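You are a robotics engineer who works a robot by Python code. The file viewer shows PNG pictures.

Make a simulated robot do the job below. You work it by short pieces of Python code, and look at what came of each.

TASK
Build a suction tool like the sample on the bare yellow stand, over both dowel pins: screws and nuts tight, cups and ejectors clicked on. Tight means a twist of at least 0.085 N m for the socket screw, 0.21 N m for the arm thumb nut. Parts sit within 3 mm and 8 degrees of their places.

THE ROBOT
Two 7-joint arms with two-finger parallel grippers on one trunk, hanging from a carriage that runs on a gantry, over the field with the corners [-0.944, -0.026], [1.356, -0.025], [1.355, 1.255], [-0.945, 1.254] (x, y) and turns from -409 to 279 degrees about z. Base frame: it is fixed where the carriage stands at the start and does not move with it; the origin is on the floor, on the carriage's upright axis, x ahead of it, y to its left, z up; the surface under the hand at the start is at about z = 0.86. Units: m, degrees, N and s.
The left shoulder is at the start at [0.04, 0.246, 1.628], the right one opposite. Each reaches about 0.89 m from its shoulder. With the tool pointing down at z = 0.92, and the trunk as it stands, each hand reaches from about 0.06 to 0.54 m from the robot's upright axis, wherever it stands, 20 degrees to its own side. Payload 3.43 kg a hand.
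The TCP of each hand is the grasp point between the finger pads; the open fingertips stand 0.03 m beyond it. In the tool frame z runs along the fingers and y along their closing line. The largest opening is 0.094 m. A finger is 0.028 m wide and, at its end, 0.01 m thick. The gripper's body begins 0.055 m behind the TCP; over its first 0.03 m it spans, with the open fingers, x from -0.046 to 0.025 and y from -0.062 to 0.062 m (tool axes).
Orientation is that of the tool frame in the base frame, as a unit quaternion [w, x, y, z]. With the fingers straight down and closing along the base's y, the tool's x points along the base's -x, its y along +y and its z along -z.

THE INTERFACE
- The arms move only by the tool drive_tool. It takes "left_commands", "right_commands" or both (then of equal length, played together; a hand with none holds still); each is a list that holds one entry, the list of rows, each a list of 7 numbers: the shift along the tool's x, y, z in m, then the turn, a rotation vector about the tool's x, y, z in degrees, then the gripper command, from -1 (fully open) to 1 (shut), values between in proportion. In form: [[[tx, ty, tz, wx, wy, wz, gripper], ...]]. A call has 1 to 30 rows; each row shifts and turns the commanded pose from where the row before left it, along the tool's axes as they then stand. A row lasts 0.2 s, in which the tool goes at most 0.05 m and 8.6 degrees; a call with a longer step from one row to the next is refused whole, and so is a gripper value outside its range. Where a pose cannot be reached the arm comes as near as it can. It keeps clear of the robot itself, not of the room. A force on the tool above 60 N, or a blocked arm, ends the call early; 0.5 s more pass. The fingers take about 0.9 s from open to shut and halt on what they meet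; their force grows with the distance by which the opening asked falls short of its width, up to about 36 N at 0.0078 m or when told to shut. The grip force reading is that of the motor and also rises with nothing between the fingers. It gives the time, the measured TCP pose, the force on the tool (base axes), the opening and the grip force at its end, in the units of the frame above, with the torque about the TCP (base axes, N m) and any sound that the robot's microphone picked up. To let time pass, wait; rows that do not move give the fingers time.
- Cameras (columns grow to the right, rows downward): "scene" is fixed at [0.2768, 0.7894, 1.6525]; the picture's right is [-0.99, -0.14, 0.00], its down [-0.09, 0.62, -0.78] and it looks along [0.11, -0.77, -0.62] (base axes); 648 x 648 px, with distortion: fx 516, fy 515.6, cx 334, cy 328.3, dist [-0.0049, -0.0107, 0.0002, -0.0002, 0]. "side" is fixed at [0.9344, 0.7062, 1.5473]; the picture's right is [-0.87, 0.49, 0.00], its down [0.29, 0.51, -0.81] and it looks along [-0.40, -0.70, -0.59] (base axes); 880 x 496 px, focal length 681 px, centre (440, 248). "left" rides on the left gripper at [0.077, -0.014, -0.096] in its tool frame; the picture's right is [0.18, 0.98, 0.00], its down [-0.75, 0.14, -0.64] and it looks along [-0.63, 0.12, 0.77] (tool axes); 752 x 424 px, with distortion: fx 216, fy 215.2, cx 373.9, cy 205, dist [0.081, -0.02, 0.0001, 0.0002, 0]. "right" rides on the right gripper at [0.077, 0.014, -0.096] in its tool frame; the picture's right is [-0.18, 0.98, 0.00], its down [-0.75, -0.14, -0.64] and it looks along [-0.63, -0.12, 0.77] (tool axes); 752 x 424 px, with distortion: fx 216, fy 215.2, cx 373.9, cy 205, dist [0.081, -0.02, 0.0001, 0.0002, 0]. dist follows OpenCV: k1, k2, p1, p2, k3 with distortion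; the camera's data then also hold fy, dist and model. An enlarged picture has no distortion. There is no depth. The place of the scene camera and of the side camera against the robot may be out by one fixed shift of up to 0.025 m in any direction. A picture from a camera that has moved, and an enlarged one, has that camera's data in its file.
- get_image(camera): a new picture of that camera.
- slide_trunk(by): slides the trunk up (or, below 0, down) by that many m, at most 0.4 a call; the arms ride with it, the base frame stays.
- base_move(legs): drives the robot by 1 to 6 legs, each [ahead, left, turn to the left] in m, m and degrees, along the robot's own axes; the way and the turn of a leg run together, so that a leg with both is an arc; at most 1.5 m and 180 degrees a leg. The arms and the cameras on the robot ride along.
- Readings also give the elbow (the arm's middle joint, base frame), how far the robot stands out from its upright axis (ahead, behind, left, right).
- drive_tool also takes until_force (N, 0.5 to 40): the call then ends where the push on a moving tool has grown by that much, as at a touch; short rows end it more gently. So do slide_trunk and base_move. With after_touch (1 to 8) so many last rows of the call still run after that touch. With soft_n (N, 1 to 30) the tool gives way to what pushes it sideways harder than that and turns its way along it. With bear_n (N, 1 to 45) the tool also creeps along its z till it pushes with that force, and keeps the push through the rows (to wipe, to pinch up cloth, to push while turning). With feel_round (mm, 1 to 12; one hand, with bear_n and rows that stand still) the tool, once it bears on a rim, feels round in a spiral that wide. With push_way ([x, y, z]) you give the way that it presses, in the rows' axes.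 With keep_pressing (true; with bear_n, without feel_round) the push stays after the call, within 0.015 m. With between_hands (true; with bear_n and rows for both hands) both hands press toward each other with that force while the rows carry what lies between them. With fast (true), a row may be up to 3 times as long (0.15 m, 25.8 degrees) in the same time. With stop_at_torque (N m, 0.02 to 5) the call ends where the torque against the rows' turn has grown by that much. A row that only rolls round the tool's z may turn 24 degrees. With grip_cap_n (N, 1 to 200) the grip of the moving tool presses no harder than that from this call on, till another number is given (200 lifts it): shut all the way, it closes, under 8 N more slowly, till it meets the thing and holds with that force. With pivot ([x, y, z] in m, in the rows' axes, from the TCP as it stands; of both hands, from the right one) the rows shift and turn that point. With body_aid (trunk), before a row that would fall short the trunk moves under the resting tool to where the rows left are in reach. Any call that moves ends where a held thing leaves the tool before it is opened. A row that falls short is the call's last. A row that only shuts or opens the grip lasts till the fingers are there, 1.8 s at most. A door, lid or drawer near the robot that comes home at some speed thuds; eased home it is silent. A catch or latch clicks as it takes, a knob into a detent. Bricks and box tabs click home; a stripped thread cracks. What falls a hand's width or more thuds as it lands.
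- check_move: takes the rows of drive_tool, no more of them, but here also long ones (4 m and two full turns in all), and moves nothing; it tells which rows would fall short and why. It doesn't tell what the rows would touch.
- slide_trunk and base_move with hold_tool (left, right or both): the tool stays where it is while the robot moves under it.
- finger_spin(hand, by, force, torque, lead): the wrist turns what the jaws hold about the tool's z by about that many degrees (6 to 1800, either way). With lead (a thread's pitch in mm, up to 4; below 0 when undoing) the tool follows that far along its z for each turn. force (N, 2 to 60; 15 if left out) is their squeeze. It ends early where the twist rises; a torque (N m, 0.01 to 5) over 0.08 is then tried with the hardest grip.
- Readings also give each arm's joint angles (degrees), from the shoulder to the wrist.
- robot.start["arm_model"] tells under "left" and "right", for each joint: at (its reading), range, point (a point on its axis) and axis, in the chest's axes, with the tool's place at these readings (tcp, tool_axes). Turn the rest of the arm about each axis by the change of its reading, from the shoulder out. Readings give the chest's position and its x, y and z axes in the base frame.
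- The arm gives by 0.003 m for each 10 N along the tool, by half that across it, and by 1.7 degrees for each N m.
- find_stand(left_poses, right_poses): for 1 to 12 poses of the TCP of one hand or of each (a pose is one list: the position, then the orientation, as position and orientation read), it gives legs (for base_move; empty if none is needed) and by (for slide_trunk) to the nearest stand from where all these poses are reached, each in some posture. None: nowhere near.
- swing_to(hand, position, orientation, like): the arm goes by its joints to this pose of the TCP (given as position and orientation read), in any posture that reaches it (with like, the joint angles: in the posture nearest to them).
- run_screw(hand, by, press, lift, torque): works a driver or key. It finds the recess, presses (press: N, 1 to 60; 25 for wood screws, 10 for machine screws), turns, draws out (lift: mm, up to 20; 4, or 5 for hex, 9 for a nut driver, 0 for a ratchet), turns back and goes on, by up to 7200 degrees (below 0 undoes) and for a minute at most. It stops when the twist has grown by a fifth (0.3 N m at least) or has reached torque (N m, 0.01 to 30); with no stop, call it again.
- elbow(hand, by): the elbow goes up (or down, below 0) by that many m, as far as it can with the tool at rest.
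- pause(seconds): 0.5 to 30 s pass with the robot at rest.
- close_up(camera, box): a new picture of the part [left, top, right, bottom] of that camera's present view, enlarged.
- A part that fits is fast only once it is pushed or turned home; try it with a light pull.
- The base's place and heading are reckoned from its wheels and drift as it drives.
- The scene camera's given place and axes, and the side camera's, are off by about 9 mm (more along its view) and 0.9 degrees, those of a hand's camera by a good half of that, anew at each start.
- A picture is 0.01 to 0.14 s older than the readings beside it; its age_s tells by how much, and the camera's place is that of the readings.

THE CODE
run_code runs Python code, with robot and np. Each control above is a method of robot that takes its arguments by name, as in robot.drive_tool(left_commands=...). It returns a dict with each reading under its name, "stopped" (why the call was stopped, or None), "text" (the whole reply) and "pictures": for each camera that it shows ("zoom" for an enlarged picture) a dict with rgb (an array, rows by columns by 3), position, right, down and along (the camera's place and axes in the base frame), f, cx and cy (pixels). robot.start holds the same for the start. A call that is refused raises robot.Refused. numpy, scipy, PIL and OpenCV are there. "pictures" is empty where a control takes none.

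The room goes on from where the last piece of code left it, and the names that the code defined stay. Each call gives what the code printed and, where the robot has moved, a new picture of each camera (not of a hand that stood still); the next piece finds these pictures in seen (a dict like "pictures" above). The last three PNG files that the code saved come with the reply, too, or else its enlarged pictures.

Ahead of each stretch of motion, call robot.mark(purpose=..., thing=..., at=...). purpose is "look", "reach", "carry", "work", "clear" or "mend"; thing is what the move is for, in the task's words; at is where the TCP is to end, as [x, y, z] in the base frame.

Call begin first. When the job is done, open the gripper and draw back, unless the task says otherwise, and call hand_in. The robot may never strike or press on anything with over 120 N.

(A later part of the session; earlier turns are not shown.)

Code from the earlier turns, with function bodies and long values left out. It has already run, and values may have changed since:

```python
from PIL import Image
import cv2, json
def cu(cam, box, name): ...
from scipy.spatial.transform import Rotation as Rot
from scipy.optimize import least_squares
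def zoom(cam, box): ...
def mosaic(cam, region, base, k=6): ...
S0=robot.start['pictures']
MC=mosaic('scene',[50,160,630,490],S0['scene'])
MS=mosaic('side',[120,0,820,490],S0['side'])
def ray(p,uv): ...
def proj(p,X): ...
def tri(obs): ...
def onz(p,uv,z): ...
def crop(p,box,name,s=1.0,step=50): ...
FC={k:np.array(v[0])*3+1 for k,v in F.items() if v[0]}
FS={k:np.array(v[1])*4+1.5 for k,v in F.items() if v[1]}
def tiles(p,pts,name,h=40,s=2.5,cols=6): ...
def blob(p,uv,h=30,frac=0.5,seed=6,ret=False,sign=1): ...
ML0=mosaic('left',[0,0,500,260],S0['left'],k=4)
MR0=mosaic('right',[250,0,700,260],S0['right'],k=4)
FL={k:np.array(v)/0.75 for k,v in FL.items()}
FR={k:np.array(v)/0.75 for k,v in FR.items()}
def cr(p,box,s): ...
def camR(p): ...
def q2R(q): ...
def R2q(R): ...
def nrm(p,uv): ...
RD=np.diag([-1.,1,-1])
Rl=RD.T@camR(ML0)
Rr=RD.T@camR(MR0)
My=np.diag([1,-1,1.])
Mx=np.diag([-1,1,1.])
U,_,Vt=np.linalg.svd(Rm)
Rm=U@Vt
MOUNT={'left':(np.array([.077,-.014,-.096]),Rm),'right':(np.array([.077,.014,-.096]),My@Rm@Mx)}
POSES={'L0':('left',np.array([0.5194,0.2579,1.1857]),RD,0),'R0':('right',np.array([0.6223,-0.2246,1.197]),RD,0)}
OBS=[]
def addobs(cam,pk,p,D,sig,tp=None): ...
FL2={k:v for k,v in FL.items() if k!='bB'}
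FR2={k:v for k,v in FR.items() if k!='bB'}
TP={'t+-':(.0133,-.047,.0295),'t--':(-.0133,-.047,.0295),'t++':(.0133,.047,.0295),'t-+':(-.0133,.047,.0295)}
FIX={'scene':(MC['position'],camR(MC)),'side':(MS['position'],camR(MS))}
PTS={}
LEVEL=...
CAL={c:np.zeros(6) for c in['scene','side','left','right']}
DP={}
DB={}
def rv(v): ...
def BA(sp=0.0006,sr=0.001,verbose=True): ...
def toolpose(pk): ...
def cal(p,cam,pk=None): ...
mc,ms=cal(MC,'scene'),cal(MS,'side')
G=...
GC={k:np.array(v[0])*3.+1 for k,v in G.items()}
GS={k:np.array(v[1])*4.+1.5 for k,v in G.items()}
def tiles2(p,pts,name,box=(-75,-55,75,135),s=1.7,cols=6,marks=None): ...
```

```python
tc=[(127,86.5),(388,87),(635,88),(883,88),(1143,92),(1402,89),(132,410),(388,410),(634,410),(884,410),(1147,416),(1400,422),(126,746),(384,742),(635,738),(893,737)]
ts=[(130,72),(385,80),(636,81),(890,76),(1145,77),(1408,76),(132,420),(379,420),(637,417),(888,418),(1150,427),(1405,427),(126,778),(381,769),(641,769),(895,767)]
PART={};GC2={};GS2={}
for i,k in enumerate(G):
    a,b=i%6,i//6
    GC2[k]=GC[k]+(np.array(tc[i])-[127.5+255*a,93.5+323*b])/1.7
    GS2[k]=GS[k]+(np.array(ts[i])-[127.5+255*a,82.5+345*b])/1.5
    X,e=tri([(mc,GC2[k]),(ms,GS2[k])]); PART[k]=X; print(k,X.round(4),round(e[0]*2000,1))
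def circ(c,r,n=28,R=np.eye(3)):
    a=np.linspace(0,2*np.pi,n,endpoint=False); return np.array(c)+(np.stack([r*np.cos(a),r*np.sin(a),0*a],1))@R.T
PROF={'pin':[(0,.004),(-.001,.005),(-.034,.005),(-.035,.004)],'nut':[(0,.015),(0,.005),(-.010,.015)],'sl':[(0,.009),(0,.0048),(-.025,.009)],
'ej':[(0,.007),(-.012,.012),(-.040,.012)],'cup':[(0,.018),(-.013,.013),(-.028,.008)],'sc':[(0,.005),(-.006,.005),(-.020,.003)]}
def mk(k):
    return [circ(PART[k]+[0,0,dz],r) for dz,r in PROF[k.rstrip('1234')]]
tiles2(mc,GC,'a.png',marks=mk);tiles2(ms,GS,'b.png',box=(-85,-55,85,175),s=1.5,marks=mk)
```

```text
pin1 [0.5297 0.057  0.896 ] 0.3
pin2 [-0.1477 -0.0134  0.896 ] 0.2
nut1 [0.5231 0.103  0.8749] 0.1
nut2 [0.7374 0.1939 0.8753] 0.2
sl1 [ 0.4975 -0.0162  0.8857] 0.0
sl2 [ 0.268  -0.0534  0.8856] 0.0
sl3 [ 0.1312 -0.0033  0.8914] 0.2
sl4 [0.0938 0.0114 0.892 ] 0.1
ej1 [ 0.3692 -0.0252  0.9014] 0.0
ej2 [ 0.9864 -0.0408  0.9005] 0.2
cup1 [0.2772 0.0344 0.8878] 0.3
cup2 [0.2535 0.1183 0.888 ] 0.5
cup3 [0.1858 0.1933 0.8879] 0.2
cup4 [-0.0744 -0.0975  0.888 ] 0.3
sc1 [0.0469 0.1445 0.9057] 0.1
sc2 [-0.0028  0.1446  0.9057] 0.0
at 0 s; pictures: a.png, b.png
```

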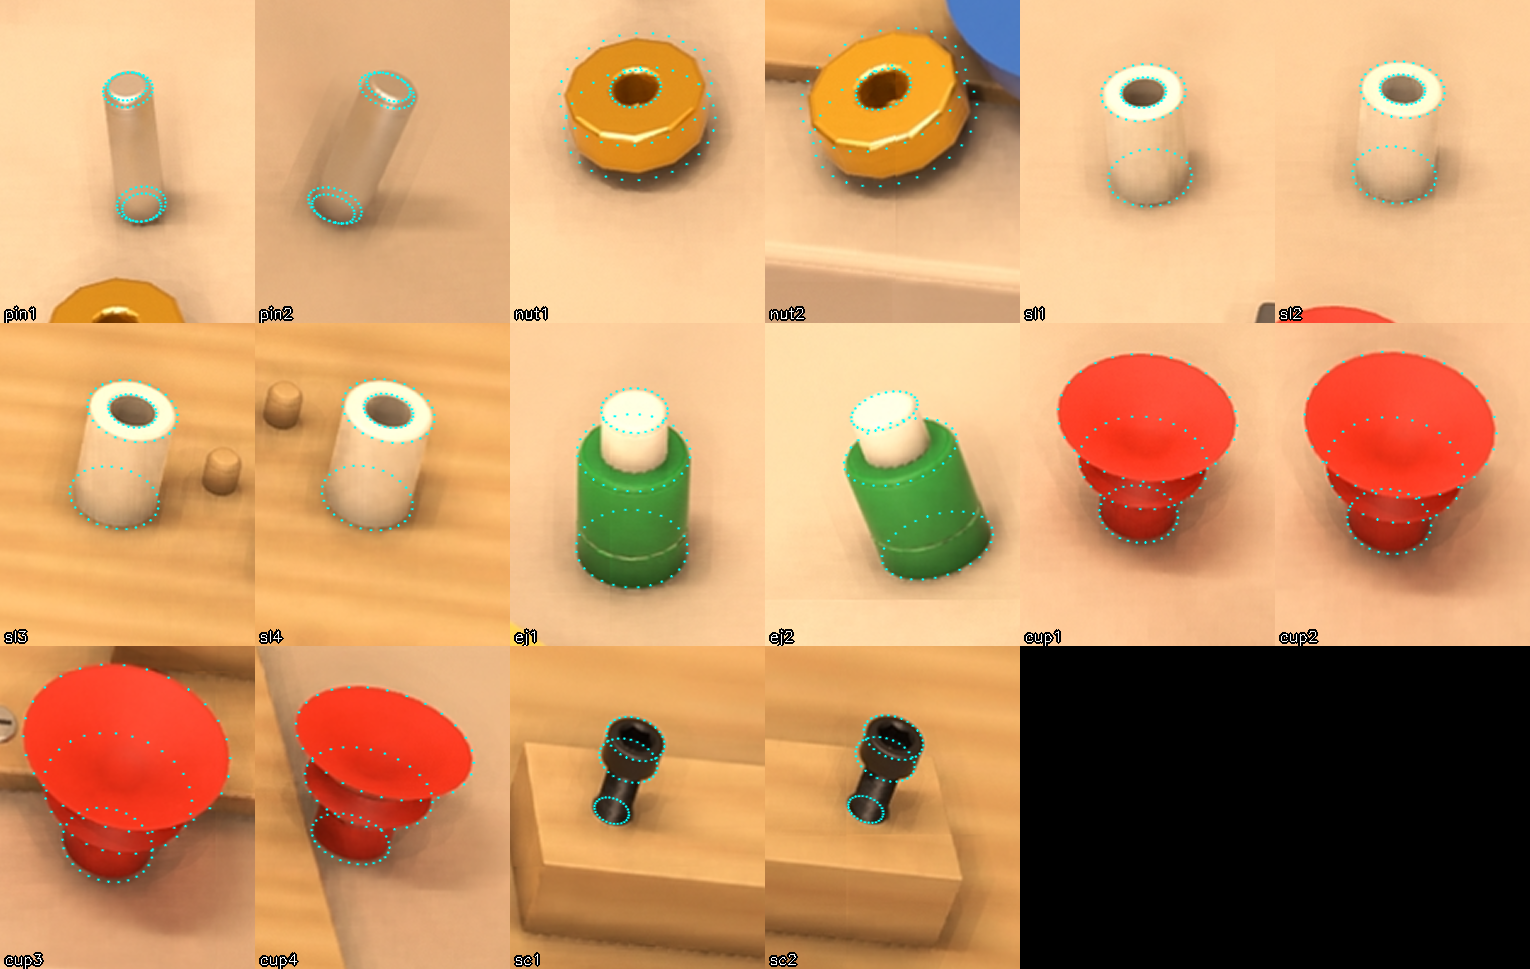

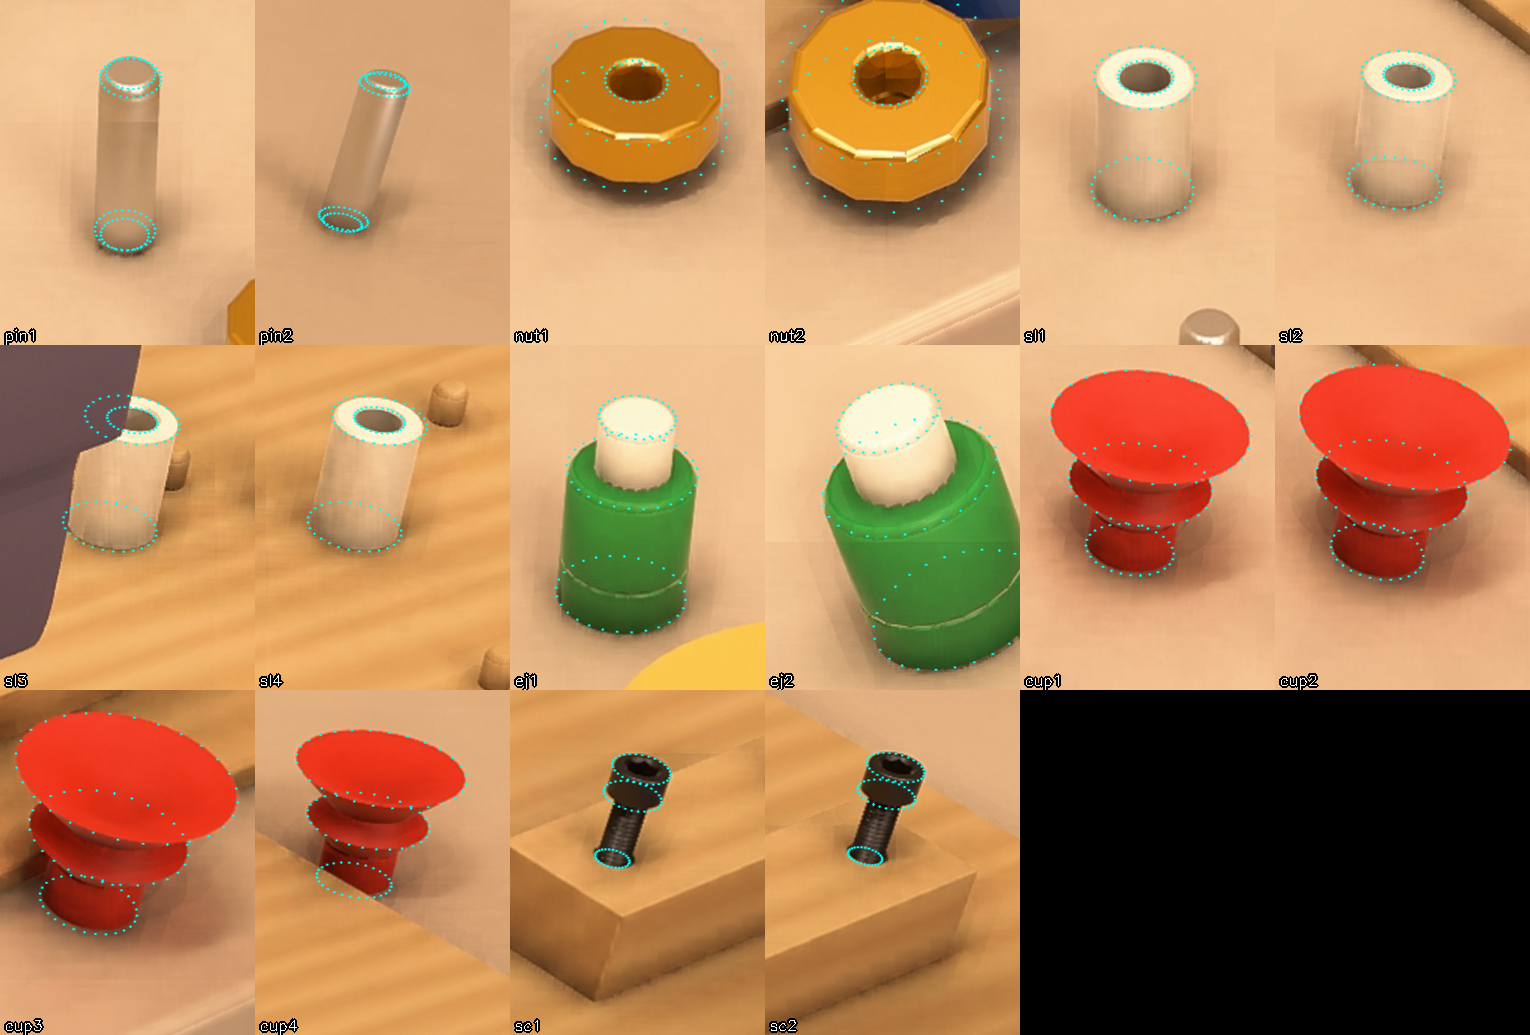

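```python
sa=lambda u,v:np.array([1480+u/1.4,580+v/1.4]); sc_=lambda u,v:np.array([1380+u/2,700+v/2]); sb=lambda u,v:np.array([960+u/2,1100+v/2])
c0=(PTS['smB']+PTS['smF'])/2; print('sample centre',c0)
for k,a,b in [('cupFL',(433,578),(169,128)),('cupFR',(1360,327),(1322,211)),('scL',(615,593),(645,203)),('scR',(841,530),(921,222)),('aLt1',(421,875),(108,403)),('aLt2',(528,845),(231,409)),('aLb1',(423,925),(111,452)),('aRt1',(1337,605),(1235,490)),('aRt2',(1428,578),(1361,498)),('aRb1',(1333,652),(1233,541))]:
    X,e=tri([(ms,sa(*a)),(mc,sc_(*b))]); print(k,((X-c0)*1000).round(1),round(e[0]*2000,1))
def ony(p,uv,y):
    o,d=ray(p,uv); return o+d*(y-o[1])/d[1]
for k,a in [('nutL',(274,601)),('nutR',(1156,361)),('ejL',(462,488)),('ejR',(988,348))]: print(k,((ony(ms,sa(*a),c0[1])-c0)*1000).round(1))
for k,a in [('cupBL',(113,287)),('cupBR',(988,72))]: print(k,((onz(ms,sa(*a),c0[2]+0.065)-c0)*1000).round(1))
for k,a in [('barFL',(232,792)),('barBL',(137,697))]: print(k,((onz(ms,sa(*a),c0[2])-c0)*1000).round(1))
for k,a in [('barFR',(1424,356)),('barBR',(1433,225))]: print(k,((onz(mc,sc_(*a),c0[2])-c0)*1000).round(1))
def frame4(a,b,c,d):
    # centre, x along a-b, y along c-d
    o=(a+b+c+d)/4; x=(a-b)/np.linalg.norm(a-b); y=(c-d); y=y-x*(x@y); y/=np.linalg.norm(y); return o,np.stack([x,y,np.cross(x,y)],1)
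BAR=frame4(PTS['bL'],PTS['bR'],PTS['bF'],PTS['bB']); print(BAR)
def onplane(p,uv,Fr,h=0):
    o,d=ray(p,uv); n=Fr[1][:,2]; X=o+d*((Fr[0]+n*h-o)@n)/(d@n); return Fr[1].T@(X-Fr[0])
def onaxis(p,uv,Fr):
    o,d=ray(p,uv); n=Fr[1][:,1]; X=o+d*((Fr[0]-o)@n)/(d@n); return Fr[1].T@(X-Fr[0])
for k,a in [('c1',(380,1060)),('c2',(88,967)),('c3',(1358,220)),('rib1',(398,1035)),('rib2',(414,1025)),('rib3',(528,924)),('rib4',(544,914))]: print(k,(onplane(ms,sb(*a),BAR)*1000).round(1))
for k,a in [('stud1',(313,759)),('stud2',(1155,89)),('peg1',(515,718)),('peg2',(1007,317))]: print(k,(onaxis(ms,sb(*a),BAR)*1000).round(1))
DISC=frame4(PTS['dB'],PTS['dF'],PTS['dL'],PTS['dR']); print(DISC)
Image.fromarray(cr(MS,(400,1550,1900,2350),1)).save('a.png')
Image.fromarray(cr(MC,(280,880,1300,1280),1.5)).save('b.png')
Image.fromarray(np.hstack([cr(MS,(1450,2050,1950,2650),1.5),cr(MC,(520,1380,980,1740),1.6)[:1,:1].repeat(900,0),np.vstack([cr(MC,(520,1380,980,1740),1.6),np.zeros((324,736,3),np.uint8)])])).save('c.png')
```

```text
sample centre [ 0.40537015 -0.22564033  0.93379468]
cupFL [107.8  72.2  67. ] 0.9
cupFR [-107.9   72.2   66.5] 0.3
scL [27.9 -0.3  6.6] 0.3
scR [-27.9  -0.2   6.7] 0.5
aLt1 [119.7  87.   12.2] 0.2
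aLt2 [95.9 86.4 11.9] 0.7
aLb1 [119.7  87.4   0.8] 0.3
aRt1 [-95.8  87.8  12.5] 0.1
aRt2 [-119.3   87.4   12.4] 0.4
aRb1 [-96.   87.7   0.7] 0.5
nutL [107.7   0.   26.9]
nutR [-107.9    0.    26.7]
ejL [63.9  0.  41.2]
ejR [-63.9   0.   41. ]
cupBL [106.6 -74.5  65. ]
cupBR [-109.9  -74.5   65. ]
barFL [129.7  22.8   0. ]
barBL [130.2 -21.    0. ]
barFR [-129.6   23.     0. ]
barBR [-129.7  -22.3    0. ]
(array([ 0.62971207, -0.20711842,  0.88183485]), array([[ 8.16846496e-01, -5.73475026e-01, -6.23554086e-02],
       [ 5.71862691e-01,  8.19222856e-01, -4.29764363e-02],
       [ 7.57288889e-02, -5.53580394e-04,  9.97128291e-01]]))
c1 [128.9  22.8  -0. ]
c2 [129.  -22.7  -0. ]
c3 [-129.3   22.7   -0. ]
rib1 [123.1  21.6  -0. ]
rib2 [120.2  22.1   0. ]
rib3 [93.4 21.6 -0. ]
rib4 [90.4 22.1  0. ]
stud1 [107.7  -0.   27.1]
stud2 [-108.    -0.    26.4]
peg1 [63.4 -0.   9.1]
peg2 [-64.3  -0.    8.7]
(array([0.69994073, 0.15271362, 0.88543221]), array([[ 0.1165838 ,  0.98176361,  0.15016138],
       [-0.98731519,  0.09815529,  0.12479687],
       [ 0.1077819 , -0.1628059 ,  0.98075343]]))
at 0 s; pictures: a.png, b.png, c.png
```

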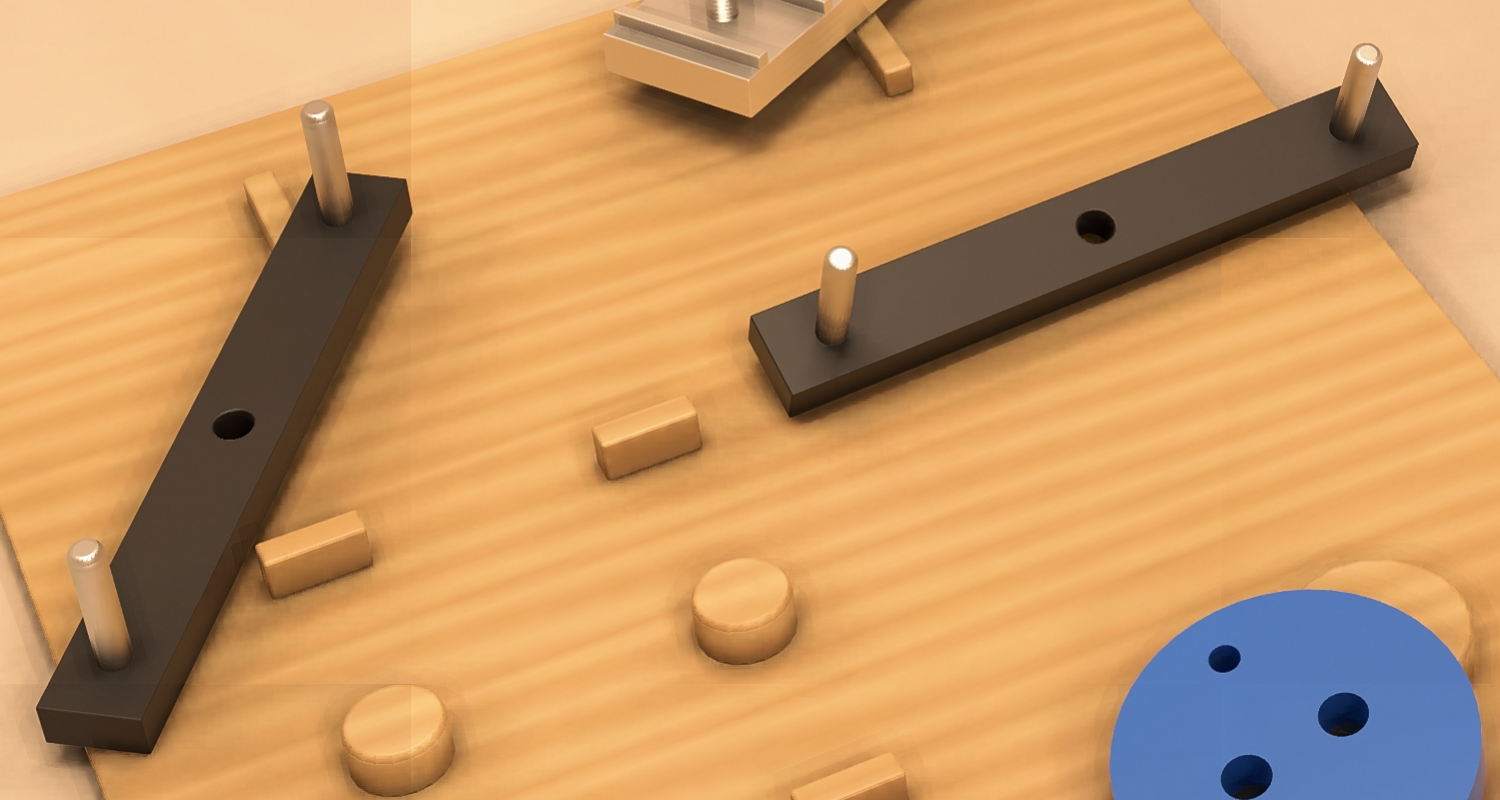

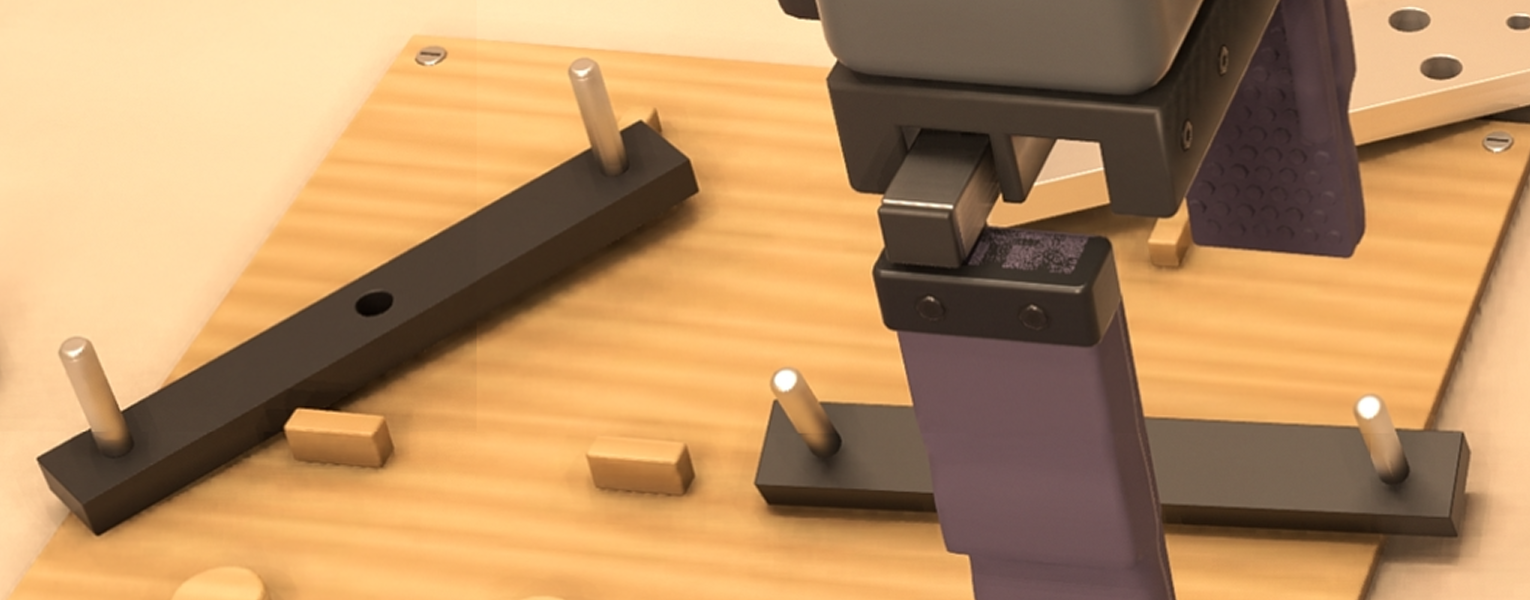

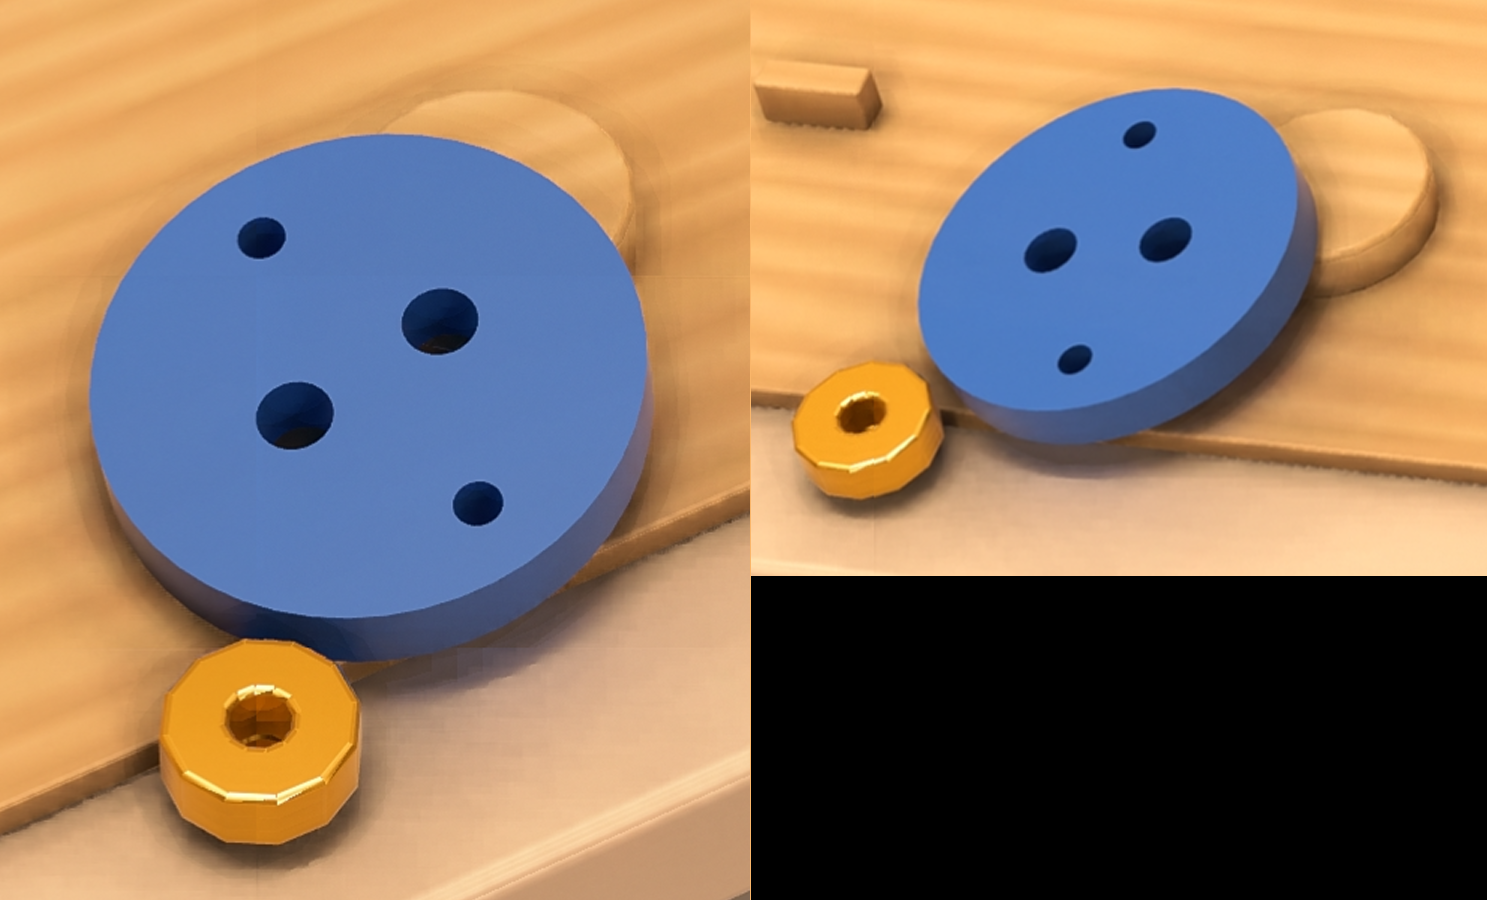

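```python
sA=lambda u,v:np.array([400.+u,1550.+v]); cA=lambda u,v:np.array([280+u/1.5,880+v/1.5])
A1={'pB':((317,110),(583,67)),'pF':((85,550),(76,347)),'cFl':((37,707),(37,460)),'cFr':((143,720),(84,503)),'cBr':((406,179),(690,160)),'bFr':((152,753),(99,534)),'bBr':((412,212),(699,191))}
A2={'pL':((841,258),(786,380)),'pR':((1367,54),(1370,407)),'cLb':((751,316),(773,401)),'cLf':((792,395),(755,484)),'cRf':((1418,145),(1452,519)),'bLf':((791,417),(768,505)),'bRf':((1410,168),(1457,537))}
A1X={};A2X={}
for A,AX in((A1,A1X),(A2,A2X)):
    for k,(a,b) in A.items():
        X,e=tri([(ms,sA(*a)),(mc,cA(*b))]); AX[k]=X; print(k,X.round(4),round(e[0]*2000,1))
def fitpose(model,obs,x0):
    def res(x):
        R=rv(x[3:]); return np.concatenate([proj(p,x[:3]+R@np.array(model[k]))-uv for p,k,uv in obs])
    s=least_squares(res,x0,loss='soft_l1',x_scale=[.001]*3+[.01]*3); print('res',np.round(s.fun,1)); return s.x[:3],rv(s.x[3:])
def fitarm(A,keys,hole,x0):
    def res(x):
        R=rv(x[3:6]); L,W,T,px,ph=x[6:]
        r=[]
        for k,(a,b) in A.items():
            m=keys[k]
            X=np.array([m[0]*px,0,ph]) if k[0]=='p' else np.array([m[0]*L,m[1]*W,-T if k[0]=='b' else 0])
            X=x[:3]+R@X
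            r+=list(proj(ms,X)-sA(*a))+list(proj(mc,X)-cA(*b))
        r+=list((x[:3]-hole)/0.0002)
        return np.array(r)
    s=least_squares(res,list(x0)+[.088,.012,.012,.074,.034],x_scale=0.001); print(s.fun.round(1),s.x[6:].round(4)); return s.x[:3],rv(s.x[3:6])
ARM1=fitarm(A1,{'pB':(-1,0),'pF':(1,0),'cFl':(1,-1),'cFr':(1,1),'cBr':(-1,1),'bFr':(1,1),'bBr':(-1,1)},PTS['a1h'],list(PTS['a1h'])+[0,0,1.1])
ARM2=fitarm(A2,{'pL':(1,0),'pR':(-1,0),'cLb':(1,-1),'cLf':(1,1),'cRf':(-1,1),'bLf':(1,1),'bRf':(-1,1)},PTS['a2h'],list(PTS['a2h'])+[0,0,0])
for F_ in(ARM1,ARM2,BAR,DISC): print(F_[0].round(4),Rot.from_matrix(F_[1]).as_euler('ZYX',degrees=True).round(1),F_[1][:,2].round(3))
sD=lambda u,v:np.array([1450+u/1.5,2050+v/1.5])
for a in[(90,400),(647,350),(390,134),(340,618)]: 
    q=onplane(ms,sD(*a),DISC); print(q.round(4),np.linalg.norm(q))
```

```text
pB [ 0.8284 -0.117   0.922 ] 0.0
pF [ 0.9132 -0.0017  0.9138] 0.2
cFl [0.9318 0.0026 0.8786] 0.6
cFr [0.9125 0.0164 0.8781] 0.5
cBr [ 0.8097 -0.1253  0.8866] 0.2
bFr [0.9126 0.0153 0.8666] 0.6
bBr [ 0.8098 -0.126   0.8754] 0.1
pL [ 0.7352 -0.0119  0.9139] 0.1
pR [ 0.5916 -0.0207  0.9138] 0.2
cLb [ 0.7524 -0.0344  0.886 ] 0.2
cLf [ 0.7511 -0.0136  0.8765] 0.1
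cRf [ 0.576  -0.0243  0.8757] 0.2
bLf [ 0.7511 -0.0172  0.8664] 0.1
bRf [ 0.5766 -0.028   0.8659] 0.3
[-0.8  0.1  0.1  0.   0.9  0.2 -1.  -0.3 -0.1  0.3  0.3 -1.4 -0.7 -0.6
  0.3  1.  -0.   0.2 -0.3 -0.3 -0.3 -0.4 -0.5  1.2  0.3 -0.1 -0.1 -0.2
 -0.9  0.  -0.4] [0.0875 0.0119 0.0112 0.0719 0.0354]
[ 0.2 -0.  -0.4 -0.3  0.2  0.5 -0.1 -0.2  0.1 -0.2  0.6 -0.6  1.  -0.4
 -0.8  0.1  0.2 -0.8 -1.4 -0.9 -0.7  0.4 -0.7 -0.3  0.2 -0.4  0.1  0.6
 -0.3  0.  -1.2] [0.0875 0.0118 0.0115 0.072  0.0352]
[ 0.8708 -0.0614  0.8827] [54.   2.9 -2.2] [-0.001  0.064  0.998]
[ 0.6643 -0.0292  0.8813] [  3.5  -0.2 -21.8] [-0.026  0.37   0.929]
[ 0.6297 -0.2071  0.8818] [35.  -4.3 -0. ] [-0.062 -0.043  0.997]
[0.6999 0.1527 0.8854] [-83.3  -6.2  -9.4] [0.15  0.125 0.981]
[ 0.0204  0.0341 -0.    ] 0.039760110703287894
[-0.0225 -0.0331 -0.    ] 0.039975431383100106
[ 0.0311 -0.0247  0.    ] 0.039774514488538304
[-0.031   0.0252  0.    ] 0.03993952855078825
at 0 s; pictures: none, as the robot has not moved
```

```python
AM=robot.start['arm_model']
def fk(hand,q):
    m=AM[hand]; R=np.eye(3); t=np.zeros(3); pts=[]
    for i in range(7):
        a=np.array(m['axis'][i]); a=a/np.linalg.norm(a); p=np.array(m['point'][i])
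        pts.append(R@p+t)
        Ri=cv2.Rodrigues(a*np.radians(q[i]-m['at'][i]))[0]
        t=t+R@(p-Ri@p); R=R@Ri
    return R@np.array(m['tcp'])+t, R@np.array(m['tool_axes']).T, np.array(pts)
def Rz(a): return rv([0,0,np.radians(a)])
def ik(hand,p,R,base,q0=None):
    bx,by,hd,cz=base; Rb=Rz(hd); pc=Rb.T@(np.array(p)-[bx,by,cz]); Rc=Rb.T@R
    rng=np.array(AM[hand]['range']); ref=np.array([10,10,0,85,0,-90,0.])
    def res(q):
        t,Rt,_=fk(hand,q); return np.concatenate([(t-pc)*1000,cv2.Rodrigues(Rt@Rc.T)[0].ravel()*300,(q-ref)*np.array([.002,.004,.004,.002,.01,.002,.0005])])
    s=least_squares(res,ref if q0 is None else q0,bounds=(rng[:,0]+1,rng[:,1]-1),max_nfev=40)
    pts=fk(hand,s.x)[2]@Rb.T+[bx,by,cz]
    return s.x,np.linalg.norm(s.fun[:6]),pts
def down(yaw):
    # tool down, camera side (tool +x) toward base direction yaw
    return Rz(yaw-180)@RD
def segd(a,b,c,d):
    t=np.linspace(0,1,30)[:,None]; P=a+(b-a)*t; u=d-c; s=np.clip((P-c)@u/(u@u),0,1)[:,None]; return np.linalg.norm(P-c-s*u,axis=1).min()
ST=np.array([0.4059,0.0842,0.9101])
LP={'pin1':(.53,.057,.905),'disc':(.72,.17,.9),'nut2':(.737,.194,.893),'bar':(.63,-.207,.9),'arm1':(.87,-.06,.905),'arm2':(.664,-.0,.905),'ej2':(.986,-.04,.895),'st':(.406,.084,.96),'st+':(.514,.084,.97),'st-':(.298,.084,.97),'hi':(.7,.15,1.02)}
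RP={'pin2':(-.148,-.013,.905),'cup4':(-.074,-.0975,.9),'cup3':(.186,.193,.9),'sc2':(0,.145,.93),'st':(.406,.084,.96),'c++':(.514,.156,1.01),'c+-':(.514,.012,1.01),'c-+':(.298,.156,1.01),'hi':(.186,.193,1.05)}
for base in[(.41,.30,-90,1.528),(.41,.25,-90,1.56),(.41,.28,-105,1.53),(.39,.25,-105,1.56)]:
    print(base)
    for h,PP in(('left',LP),('right',RP)):
        for k,p in PP.items():
            q,e,pts=ik(h,p,down(90),base)
            oc=[min(segd(np.array(c['position']),ST+[0,0,.02],pts[i],pts[j]) for i,j in((1,3),(3,4),(4,5))) for c in(mc,ms)]
            print('  ',h[0],k,q.round(0),round(e,1),np.round(oc,2))
```

```text
(0.41, 0.3, -90, 1.528)
   l pin1 [-19.  14. -30. 101.  -8. -77.  40.] 0.0 [0.19 0.07]
   l disc [-42. -11.  20. 110. -14. -66.  -9.] 0.0 [0.25 0.01]
   l nut2 [-43. -13.  26. 109. -19. -63. -11.] 0.0 [0.24 0.01]
   l bar [ 17.   3.  -5.  58. -15. -74.  19.] 0.0 [0.33 0.2 ]
   l arm1 [  1.  -0.  34.  79.   4. -80. -37.] 0.0 [0.31 0.11]
   l arm2 [-20.   1.   2.  98.  -7. -78.   6.] 0.0 [0.29 0.02]
   l ej2 [  9.   8.  48.  63.   5. -76. -53.] 0.0 [0.37 0.18]
   l st [ -8.  12. -54. 103.  -2. -88.  57.] 0.0 [0.15 0.08]
   l st+ [-23.  17. -34. 114.  -6. -86.  43.] 0.0 [0.2  0.07]
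   l st- [  1.  -1. -60.  89. -18. -90.  78.] 0.0 [0.14 0.08]
   l hi [-48. -14.  11. 133.  10. -83. -28.] 0.0 [0.23 0.06]
   r pin2 [  5.   4.  49.  73.   6. -79. -54.] 0.0 [0.27 0.4 ]
   r cup4 [  8.   4.  34.  69.   4. -78. -38.] 0.0 [0.28 0.4 ]
   r cup3 [-45.  23. -18. 112.  -6. -62.  34.] 0.0 [0.2  0.29]
   r sc2 [-22. -22.  51. 109. -20. -78. -34.] 0.0 [0.09 0.33]
   r st [ -9.  12. -50. 103. -14. -88.  65.] 0.0 [0.14 0.18]
   r c++ [ -2.   4. -71. 102.  -8. -97.  79.] 0.0 [0.1  0.15]
   r c+- [  3.  -5. -54.  90.  -0. -96.  55.] 0.0 [0.15 0.21]
   r c-+ [-29.  28. -39. 127. -14. -88.  61.] 0.0 [0.16 0.26]
   r hi [-56.  23. -20. 140.  28. -80.   2.] 0.0 [0.2  0.37]
(0.41, 0.25, -90, 1.56)
   l pin1 [-22.  17. -36.  98.   1. -70.  39.] 0.0 [0.19 0.1 ]
   l disc [-47.  -9.  20. 105. -15. -57.  -8.] 0.0 [0.26 0.03]
   l nut2 [-47. -12.  25. 103. -19. -54. -11.] 0.0 [0.25 0.03]
   l bar [  9.   2.  -6.  63. -10. -72.  14.] 0.0 [0.34 0.21]
   l arm1 [ -3.  -3.  38.  79.   1. -75. -40.] 0.0 [0.31 0.14]
   l arm2 [-26.   3.   0.  97.  -9. -71.   9.] 0.0 [0.31 0.06]
   l ej2 [  5.   7.  52.  63.  -2. -71. -51.] 0.0 [0.38 0.2 ]
   l st [ -8.  16. -62. 100.  -6. -83.  69.] 0.0 [0.16 0.13]
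   l st+ [-22.  25. -43. 112.  -8. -79.  57.] 0.0 [0.2  0.13]
   l st- [  0.   2. -70.  87.  -7. -85.  76.] 0.0 [0.15 0.13]
   l hi [-52. -22.  22. 129. -17. -73. -14.] 0.0 [0.2  0.09]
   r pin2 [  2.   1.  55.  72.   5. -74. -60.] 0.0 [0.28 0.4 ]
   r cup4 [  3.   2.  38.  70.   0. -73. -38.] 0.0 [0.28 0.4 ]
   r cup3 [-45.  30. -28. 106.   2. -54.  39.] 0.0 [0.2  0.29]
   r sc2 [-29. -18.  51. 104. -35. -69. -20.] 0.0 [0.12 0.36]
   r st [ -9.  17. -61. 101.  -2. -82.  64.] 0.0 [0.15 0.18]
   r c++ [ -2.   5. -75.  98. -24. -92. 100.] 0.0 [0.14 0.15]
   r c+- [  1.  -1. -59.  90.  -7. -91.  66.] 0.0 [0.18 0.23]
   r c-+ [-19.  39. -60. 123.  -5. -81.  72.] 0.0 [0.16 0.26]
   r hi [-62.  33. -20. 136.  11. -69.  28.] 0.0 [0.23 0.37]
(0.41, 0.28, -105, 1.53)
   l pin1 [-36.   2. -18. 107.  26. -70.   6.] 0.0 [0.18 0.04]
   l disc [-50. -21.  34. 110. -25. -56.  -0.] 0.0 [0.25 0.03]
   l nut2 [-52. -19.  35. 108. -28. -52.   2.] 0.0 [0.26 0.03]
   l bar [  1.   1.  14.  78.  -2. -79.   3.] 0.0 [0.29 0.17]
   l arm1 [ -5.  -6.  59.  88.  -7. -80. -37.] 0.0 [0.27 0.12]
   l arm2 [-31. -10.  19. 106.  -7. -73.   0.] 0.0 [0.27 0.04]
   l ej2 [  2.   5.  73.  71.   2. -77. -60.] 0.0 [0.34 0.19]
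   l st [-15.  19. -49. 110.  -6. -86.  73.] 0.0 [0.16 0.13]
   l st+ [-34.  23. -31. 121.   0. -80.  53.] 0.0 [0.2  0.14]
   l st- [ -4.   6. -58.  97.  -6. -90.  79.] 0.0 [0.15 0.13]
   l hi [-43. -22.  15. 133.  83. -85. -94.] 23.7 [0.22 0.09]
   r pin2 [  9.   8.  28.  65. -14. -77. -30.] 0.0 [0.29 0.45]
   r cup4 [ 16.   6.  14.  58.  -9. -75. -21.] 0.0 [0.3  0.44]
   r cup3 [-37.  22. -23. 110.  -5. -67.  21.] 0.0 [0.2  0.29]
   r sc2 [-24.  -9.  30. 106. -24. -80. -22.] 0.0 [0.13 0.38]
   r st [ -5.   9. -60.  99. -14. -88.  59.] 0.0 [0.13 0.18]
   r c++ [ -2.   1. -78.  98. -13. -97.  76.] 0.0 [0.09 0.15]
   r c+- [  5. -10. -66.  83.   3. -94.  48.] 0.0 [0.14 0.2 ]
   r c-+ [-23.  23. -43. 123. -23. -91.  56.] 0.0 [0.16 0.26]
   r hi [-46.  24. -22. 138.  10. -87.   7.] 0.0 [0.21 0.37]
(0.39, 0.25, -105, 1.56)
   l pin1 [-39.   4. -15. 103.  15. -64.  15.] 0.0 [0.19 0.08]
   l disc [-51. -17.  34. 103. -26. -49.  -0.] 0.0 [0.25 0.06]
   l nut2 [-52. -17.  37. 100. -28. -45.  -1.] 0.0 [0.26 0.05]
   l bar [ -3.  -0.  17.  76.  -2. -74.  -0.] 0.0 [0.29 0.18]
   l arm1 [ -5.  -6.  64.  82.  -7. -75. -43.] 0.0 [0.28 0.16]
   l arm2 [-34.  -9.  23. 102. -13. -67.   3.] 0.0 [0.27 0.08]
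   l ej2 [  1.   8.  77.  63.  -3. -71. -60.] 0.0 [0.36 0.23]
   l st [-16.  23. -55. 107.   6. -80.  68.] 0.0 [0.16 0.15]
   l st+ [-39.  23. -32. 117.  15. -73.  39.] 0.0 [0.2  0.14]
   l st- [ -4.  10. -62.  96.  -8. -85.  86.] 0.0 [0.16 0.16]
   l hi [-41. -22.  23. 128.  83. -89. -99.] 49.3 [0.21 0.13]
   r pin2 [  4.   7.  28.  66. -14. -73. -30.] 0.0 [0.31 0.46]
   r cup4 [ 11.   5.  13.  60.  -8. -71. -22.] 0.0 [0.32 0.45]
   r cup3 [-32.  31. -38. 104.  -3. -61.  35.] 0.0 [0.2  0.29]
   r sc2 [-27. -15.  28. 104.  -4. -74. -43.] 0.0 [0.11 0.37]
   r st [ -3.  10. -68.  94. -11. -84.  64.] 0.0 [0.14 0.18]
   r c++ [ -0.   0. -86.  92.  -7. -92.  78.] 0.0 [0.11 0.15]
   r c+- [  4. -10. -69.  79.  -2. -90.  57.] 0.0 [0.17 0.22]
   r c-+ [-15.  29. -58. 119. -21. -85.  68.] 0.0 [0.16 0.26]
   r hi [-45.  34. -29. 134.   1. -80.  27.] 0.0 [0.23 0.37]
at 0 s; pictures: none, as the robot has not moved
```

```python
print('wall',onz(ms,(4*100,4*350),0.86),onz(mc,(3*1100,3*293),0.86),'edge',onz(mc,(3*500,3*612),0.86))
print('chest bottom',ony(cal(S0['scene'],'scene'),(581,85),0.1),ony(cal(S0['scene'],'scene'),(552,72),0.1))
from scipy.spatial.transform import Slerp
CMD={'left':[np.array([0.5194,0.2579,1.1857]),RD.copy()],'right':[np.array([0.6223,-0.2246,1.197]),RD.copy()]}
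GR={'left':-1.0,'right':-1.0}
LAST=robot.start
def gw(w): return float(np.clip(1-2*w/0.094,-1,1))
def smooth_poly(P,r):
    P=[np.array(p,float) for p in P]; out=[P[0]]
    for i in range(1,len(P)-1):
        a,b,c=P[i-1],P[i],P[i+1]; la,lc=np.linalg.norm(a-b),np.linalg.norm(c-b)
        if la<1e-6 or lc<1e-6: continue
        s=b+(a-b)/la*min(r,la*0.5); e=b+(c-b)/lc*min(r,lc*0.5)
        for t in np.linspace(0,1,12): out.append((1-t)**2*s+2*t*(1-t)*b+t*t*e)
    out.append(P[-1]); return np.array(out)
def plan(hand,via,R1=None,g=None,vmax=0.042,wmax=7.5,r=0.05,rot=(0,1),gs=(0,0.7),n=None,v0=0.008,v1=0.006,acc=0.012,start=None):
    p0,R0=start or CMD[hand]; R1=R0 if R1 is None else R1; g0=GR[hand]; g=g0 if g is None else g
    C=smooth_poly([p0]+list(via),r); L=np.r_[0,np.cumsum(np.linalg.norm(np.diff(C,axis=0),axis=1))]; T=L[-1]
    ang=np.degrees(np.linalg.norm(Rot.from_matrix(R0.T@R1).as_rotvec()))
    if T<1e-6:
        N=n or max(1,int(np.ceil(ang/wmax))); S=np.zeros(N); U=np.arange(1,N+1)/N
    else:
        s=np.linspace(0,T,400); u=s/T
        v=np.minimum(vmax,np.minimum(np.sqrt(v0**2+2*acc*s),np.sqrt(v1**2+2*acc*(T-s))))
        if ang>0.01: v=np.where((u>=rot[0])&(u<=rot[1]),np.minimum(v,wmax/ang*T*(rot[1]-rot[0])),v)
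        t=np.r_[0,np.cumsum(np.diff(s)/((v[1:]+v[:-1])/2))]
        N=n or max(1,int(np.ceil(t[-1]))); S=np.interp(np.arange(1,N+1)/N*t[-1],t,s); U=S/T
    rvec=Rot.from_matrix(R0.T@R1).as_rotvec(); out=[]
    for s,u in zip(S,U):
        p=np.array([np.interp(s,L,C[:,i]) for i in range(3)]) if T>1e-6 else p0
        a=np.clip((u-rot[0])/(rot[1]-rot[0]),0,1); b=np.clip((u-gs[0])/(gs[1]-gs[0]),0,1)
        out.append((p,R0@rv(rvec*a),g0+(g-g0)*b))
    return out
def rows(hand,poses):
    p,R=CMD[hand]; out=[]
    for q,Q,g in poses:
        out.append([float(x) for x in np.r_[R.T@(q-p),np.degrees(Rot.from_matrix(R.T@Q).as_rotvec()),g]]); p,R=q,Q
    return out
def read(hand,r=None):
    r=r or LAST; return np.array(r[hand+'_position']),q2R(r[hand+'_orientation'])
def report(r,hands):
    if r['stopped']: print('STOPPED:',r['stopped'])
    for h in hands:
        p,R=read(h,r)
        print(h,'pos',p,'err mm',((p-CMD[h][0])*1000).round(1),'rot err',np.degrees(Rot.from_matrix(R@CMD[h][1].T).as_rotvec()).round(2),'F',r[h+'_wrist_force'],'T',r[h+'_torque'],'w',r[h+'_grip_width'],'ff',r[h+'_finger_force'],'q',r[h+'_joint angles'])
    ex=[l for l in r['text'].split('\n') if not l.startswith(('left_','right_','time_s','trunk travel','robot x','stands out','chest '))]
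    print('t',r['time_s'],'chest',r['chest position'],ex)
def drive(left=None,right=None,quiet=False,**kw):
    global LAST
    PS={h:P for h,P in(('left',left),('right',right)) if P is not None}
    n=max(len(P) for P in PS.values())
    PS={h:list(P)+[P[-1]]*(n-len(P)) for h,P in PS.items()}
    for i in range(0,n,30):
        r=robot.drive_tool(**{h+'_commands':[rows(h,P[i:i+30])] for h,P in PS.items()},**kw); LAST=r
        for h,P in PS.items():
            q=P[i:i+30][-1]; CMD[h]=[q[0].copy(),q[1].copy()]; GR[h]=q[2]
        if r['stopped']: break
    if not quiet or r['stopped']: report(r,list(PS))
    return r
def check(hand,P):
    r=robot.check_move(**{hand+'_commands':[rows(hand,P[:30])]}); print(len(P),'rows:',r['text'])
PL=plan('left',[(0.26,0.15,1.185)],g=gw(0.03)); PR=plan('right',[(0.38,-0.224,1.197)],g=gw(0.03),n=len(PL))
check('left',PL);check('right',PR)
```

```text
wall [ 0.86255686 -0.36449517  0.86      ] [-0.24207516 -0.37040722  0.86      ] edge [0.4360006  0.21973117 0.86      ]
chest bottom [0.08864986 0.1        1.49507199] [0.12534917 0.1        1.50828093]
10 rows: left hand would fall short: row 2, 3, 4, 5, 6, 7, 8, 9, 10 (row 2: the arm would meet the robot's body; short by 0.021 m and 0.0 degrees; another posture of the arm reaches the last pose; with body_aid the robot looks for a place from which the rows are in reach)
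10 rows: right hand would fall short: row 5, 6, 7, 8, 9, 10 (row 5: the arm would meet the robot's body; short by 0.031 m and 0.0 degrees; another posture of the arm reaches the last pose; with body_aid the robot looks for a place from which the rows are in reach)
at 0 s; pictures: scene, side
```

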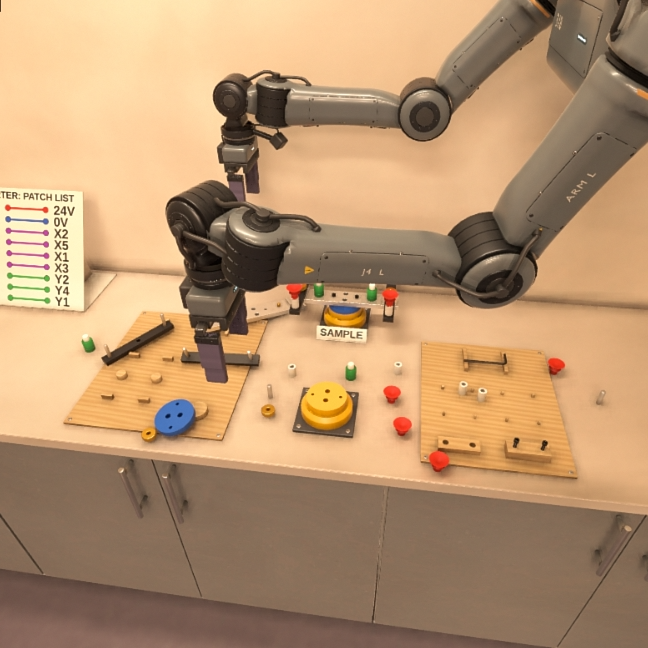

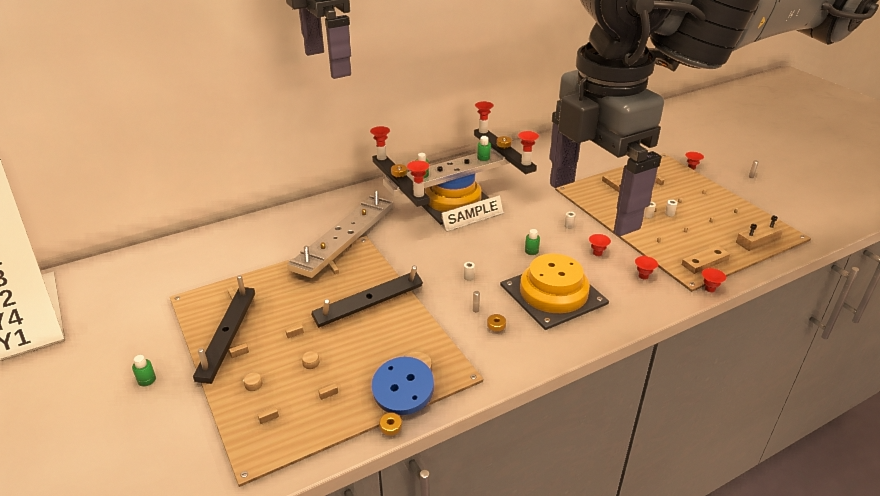

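```python
def chk(hand,poses,label=''):
    r=robot.check_move(**{hand+'_commands':[rows(hand,[(np.array(p,float),R,-1.0) for p,R in poses])]}); print(label,r['text'][:420])
    return r
for z in(1.12,1.08):
    chk('left',[((0.26,0.15,z),RD)],z);chk('right',[((0.38,-0.224,z),RD)],z)
def tocur(p,R,base):
    bx,by,hd,cz=base; Rb=Rz(hd); return Rb.T@(np.array(p)-[bx,by,cz])+[0,0,1.628],Rb.T@R
base=(.41,.30,-90,1.54)
for h,PP,p0 in(('left',LP,(.4,.2,1.08)),('right',RP,(.4,-.224,1.08))):
    for k,p in PP.items():
        chk(h,[(p0,RD),tocur(np.array(p)+[0,0,.06],down(90),base),tocur(p,down(90),base)],h+' '+k)
```

```text
1.12 every row is in reach
1.12 every row is in reach
1.08 every row is in reach
1.08 every row is in reach
left pin1 every row is in reach
left disc every row is in reach
left nut2 every row is in reach
left bar every row is in reach
left arm1 every row is in reach
left arm2 every row is in reach
left ej2 every row is in reach
left st every row is in reach
left st+ every row is in reach
left st- every row is in reach
left hi left hand would fall short: row 2 (row 2: the arm would meet the robot's body; short by 0.15 m and 0.0 degrees; another posture of the arm reaches the last pose; with body_aid the robot looks for a place from which the rows are in reach)
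right pin2 every row is in reach
right cup4 every row is in reach
right cup3 every row is in reach
right sc2 every row is in reach
right st every row is in reach
right c++ every row is in reach
right c+- every row is in reach
right c-+ every row is in reach
right hi right hand would fall short: row 2 (row 2: joint 4 at its end (1 is at the shoulder); short by 0.042 m and 0.0 degrees; another posture of the arm reaches the last pose; with body_aid the robot looks for a place from which the rows are in reach)
at 0 s; pictures: scene, side
```

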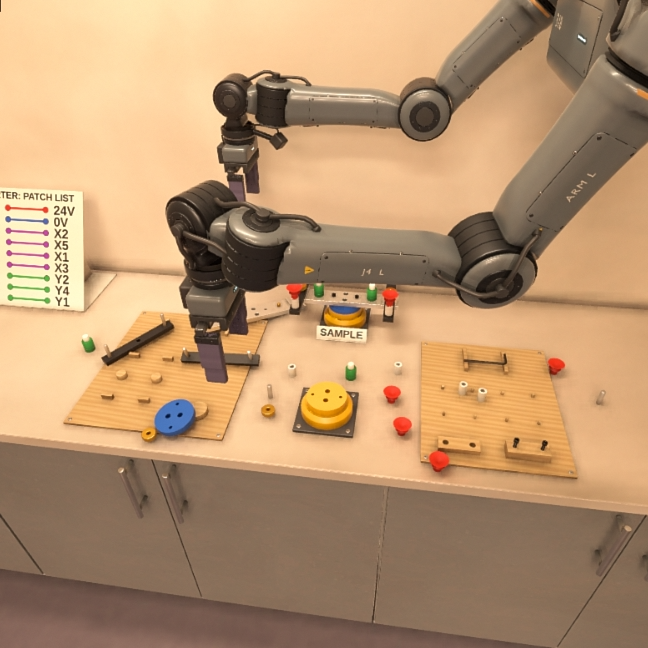

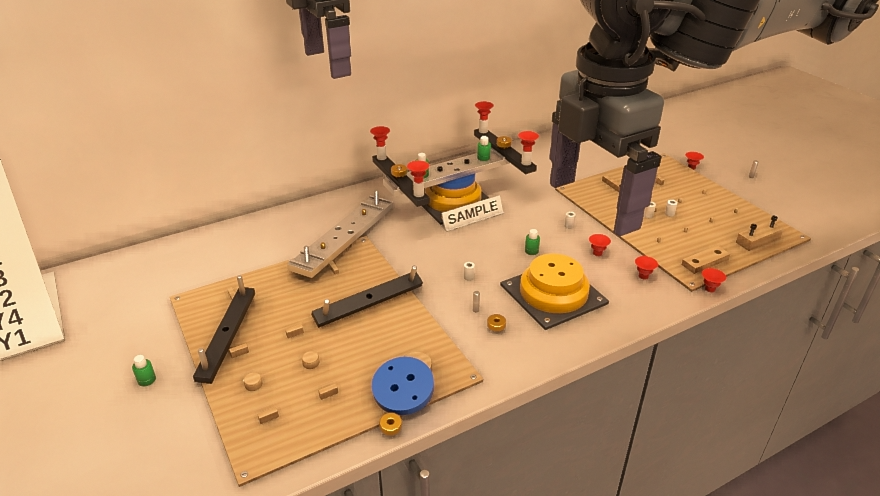

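```python
PL=plan('left',[(0.49,0.245,1.125),(0.26,0.14,1.10)],g=gw(0.034),r=0.06); PR=plan('right',[(0.55,-0.224,1.14),(0.34,-0.235,1.11)],g=gw(0.034),n=len(PL),r=0.08)
a=robot.check_move(left_commands=[rows('left',PL)],right_commands=[rows('right',PR)]); print(a['text'])
if 'short' not in a['text']:
    robot.mark(purpose='reach',thing='dowel pins',at=[0.26,0.14,1.10])
    r=drive(left=PL,right=PR)
    print(r['text'])
    for k,p in r['pictures'].items(): print(k,p['position'])
```

```text
every row is in reach
left pos [0.2603 0.1388 1.1015] err mm [ 0.3 -1.2  1.5] rot err [-0.23 -0.23  0.  ] F [1.3, 0.5, -0.3] T [-0.02, 0.01, 0.01] w 0.0338 ff 0.1 q [-24.0, 2.7, -11.0, 116.6, -39.2, -92.9, 50.3]
right pos [ 0.3414 -0.2344  1.1116] err mm [1.4 0.6 1.6] rot err [0. 0. 0.] F [-0.5, 0.1, -0.6] T [0.01, -0.02, 0.01] w 0.0338 ff 0.1 q [-15.6, 0.9, -2.6, 111.8, 1.2, -96.2, 1.6]
t 2.5 chest [-0.0013, -0.0011, 1.6278] ["left joints allow a turn about the tool's z of: [120.0, -190.0]", "right joints allow a turn about the tool's z of: [220.0, -150.0]"]
time_s: 2.5
left_position: [0.2603, 0.1388, 1.1015]
left_orientation: [0.002, 0.0, 1.0, -0.002]
left_wrist_force: [1.3, 0.5, -0.3]
left_torque: [-0.02, 0.01, 0.01]
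left_grip_width: 0.0338
left_finger_force: 0.1
left_joint angles: [-24.0, 2.7, -11.0, 116.6, -39.2, -92.9, 50.3]
left_elbow: [-0.0693, 0.2551, 1.3042]
right_position: [0.3414, -0.2344, 1.1116]
right_orientation: [0.0, 0.0, 1.0, 0.0]
right_wrist_force: [-0.5, 0.1, -0.6]
right_torque: [0.01, -0.02, 0.01]
right_grip_width: 0.0338
right_finger_force: 0.1
right_joint angles: [-15.6, 0.9, -2.6, 111.8, 1.2, -96.2, 1.6]
right_elbow: [-0.021, -0.2477, 1.2937]
left joints allow a turn about the tool's z of: [120.0, -190.0]
right joints allow a turn about the tool's z of: [220.0, -150.0]
trunk travel left (down, up): [-0.781, 0.0]
robot x, y, heading: [-0.0008, -0.0012, 0.1]
stands out: [0.387, 0.136, 0.314, 0.306]
chest position: [-0.0013, -0.0011, 1.6278]
chest axes: [[1.0, 0.0, 0.0001], [0.0, 1.0, 0.0], [-0.0001, 0.0, 1.0]]
at 2 s; pictures: scene, right, left, side
```

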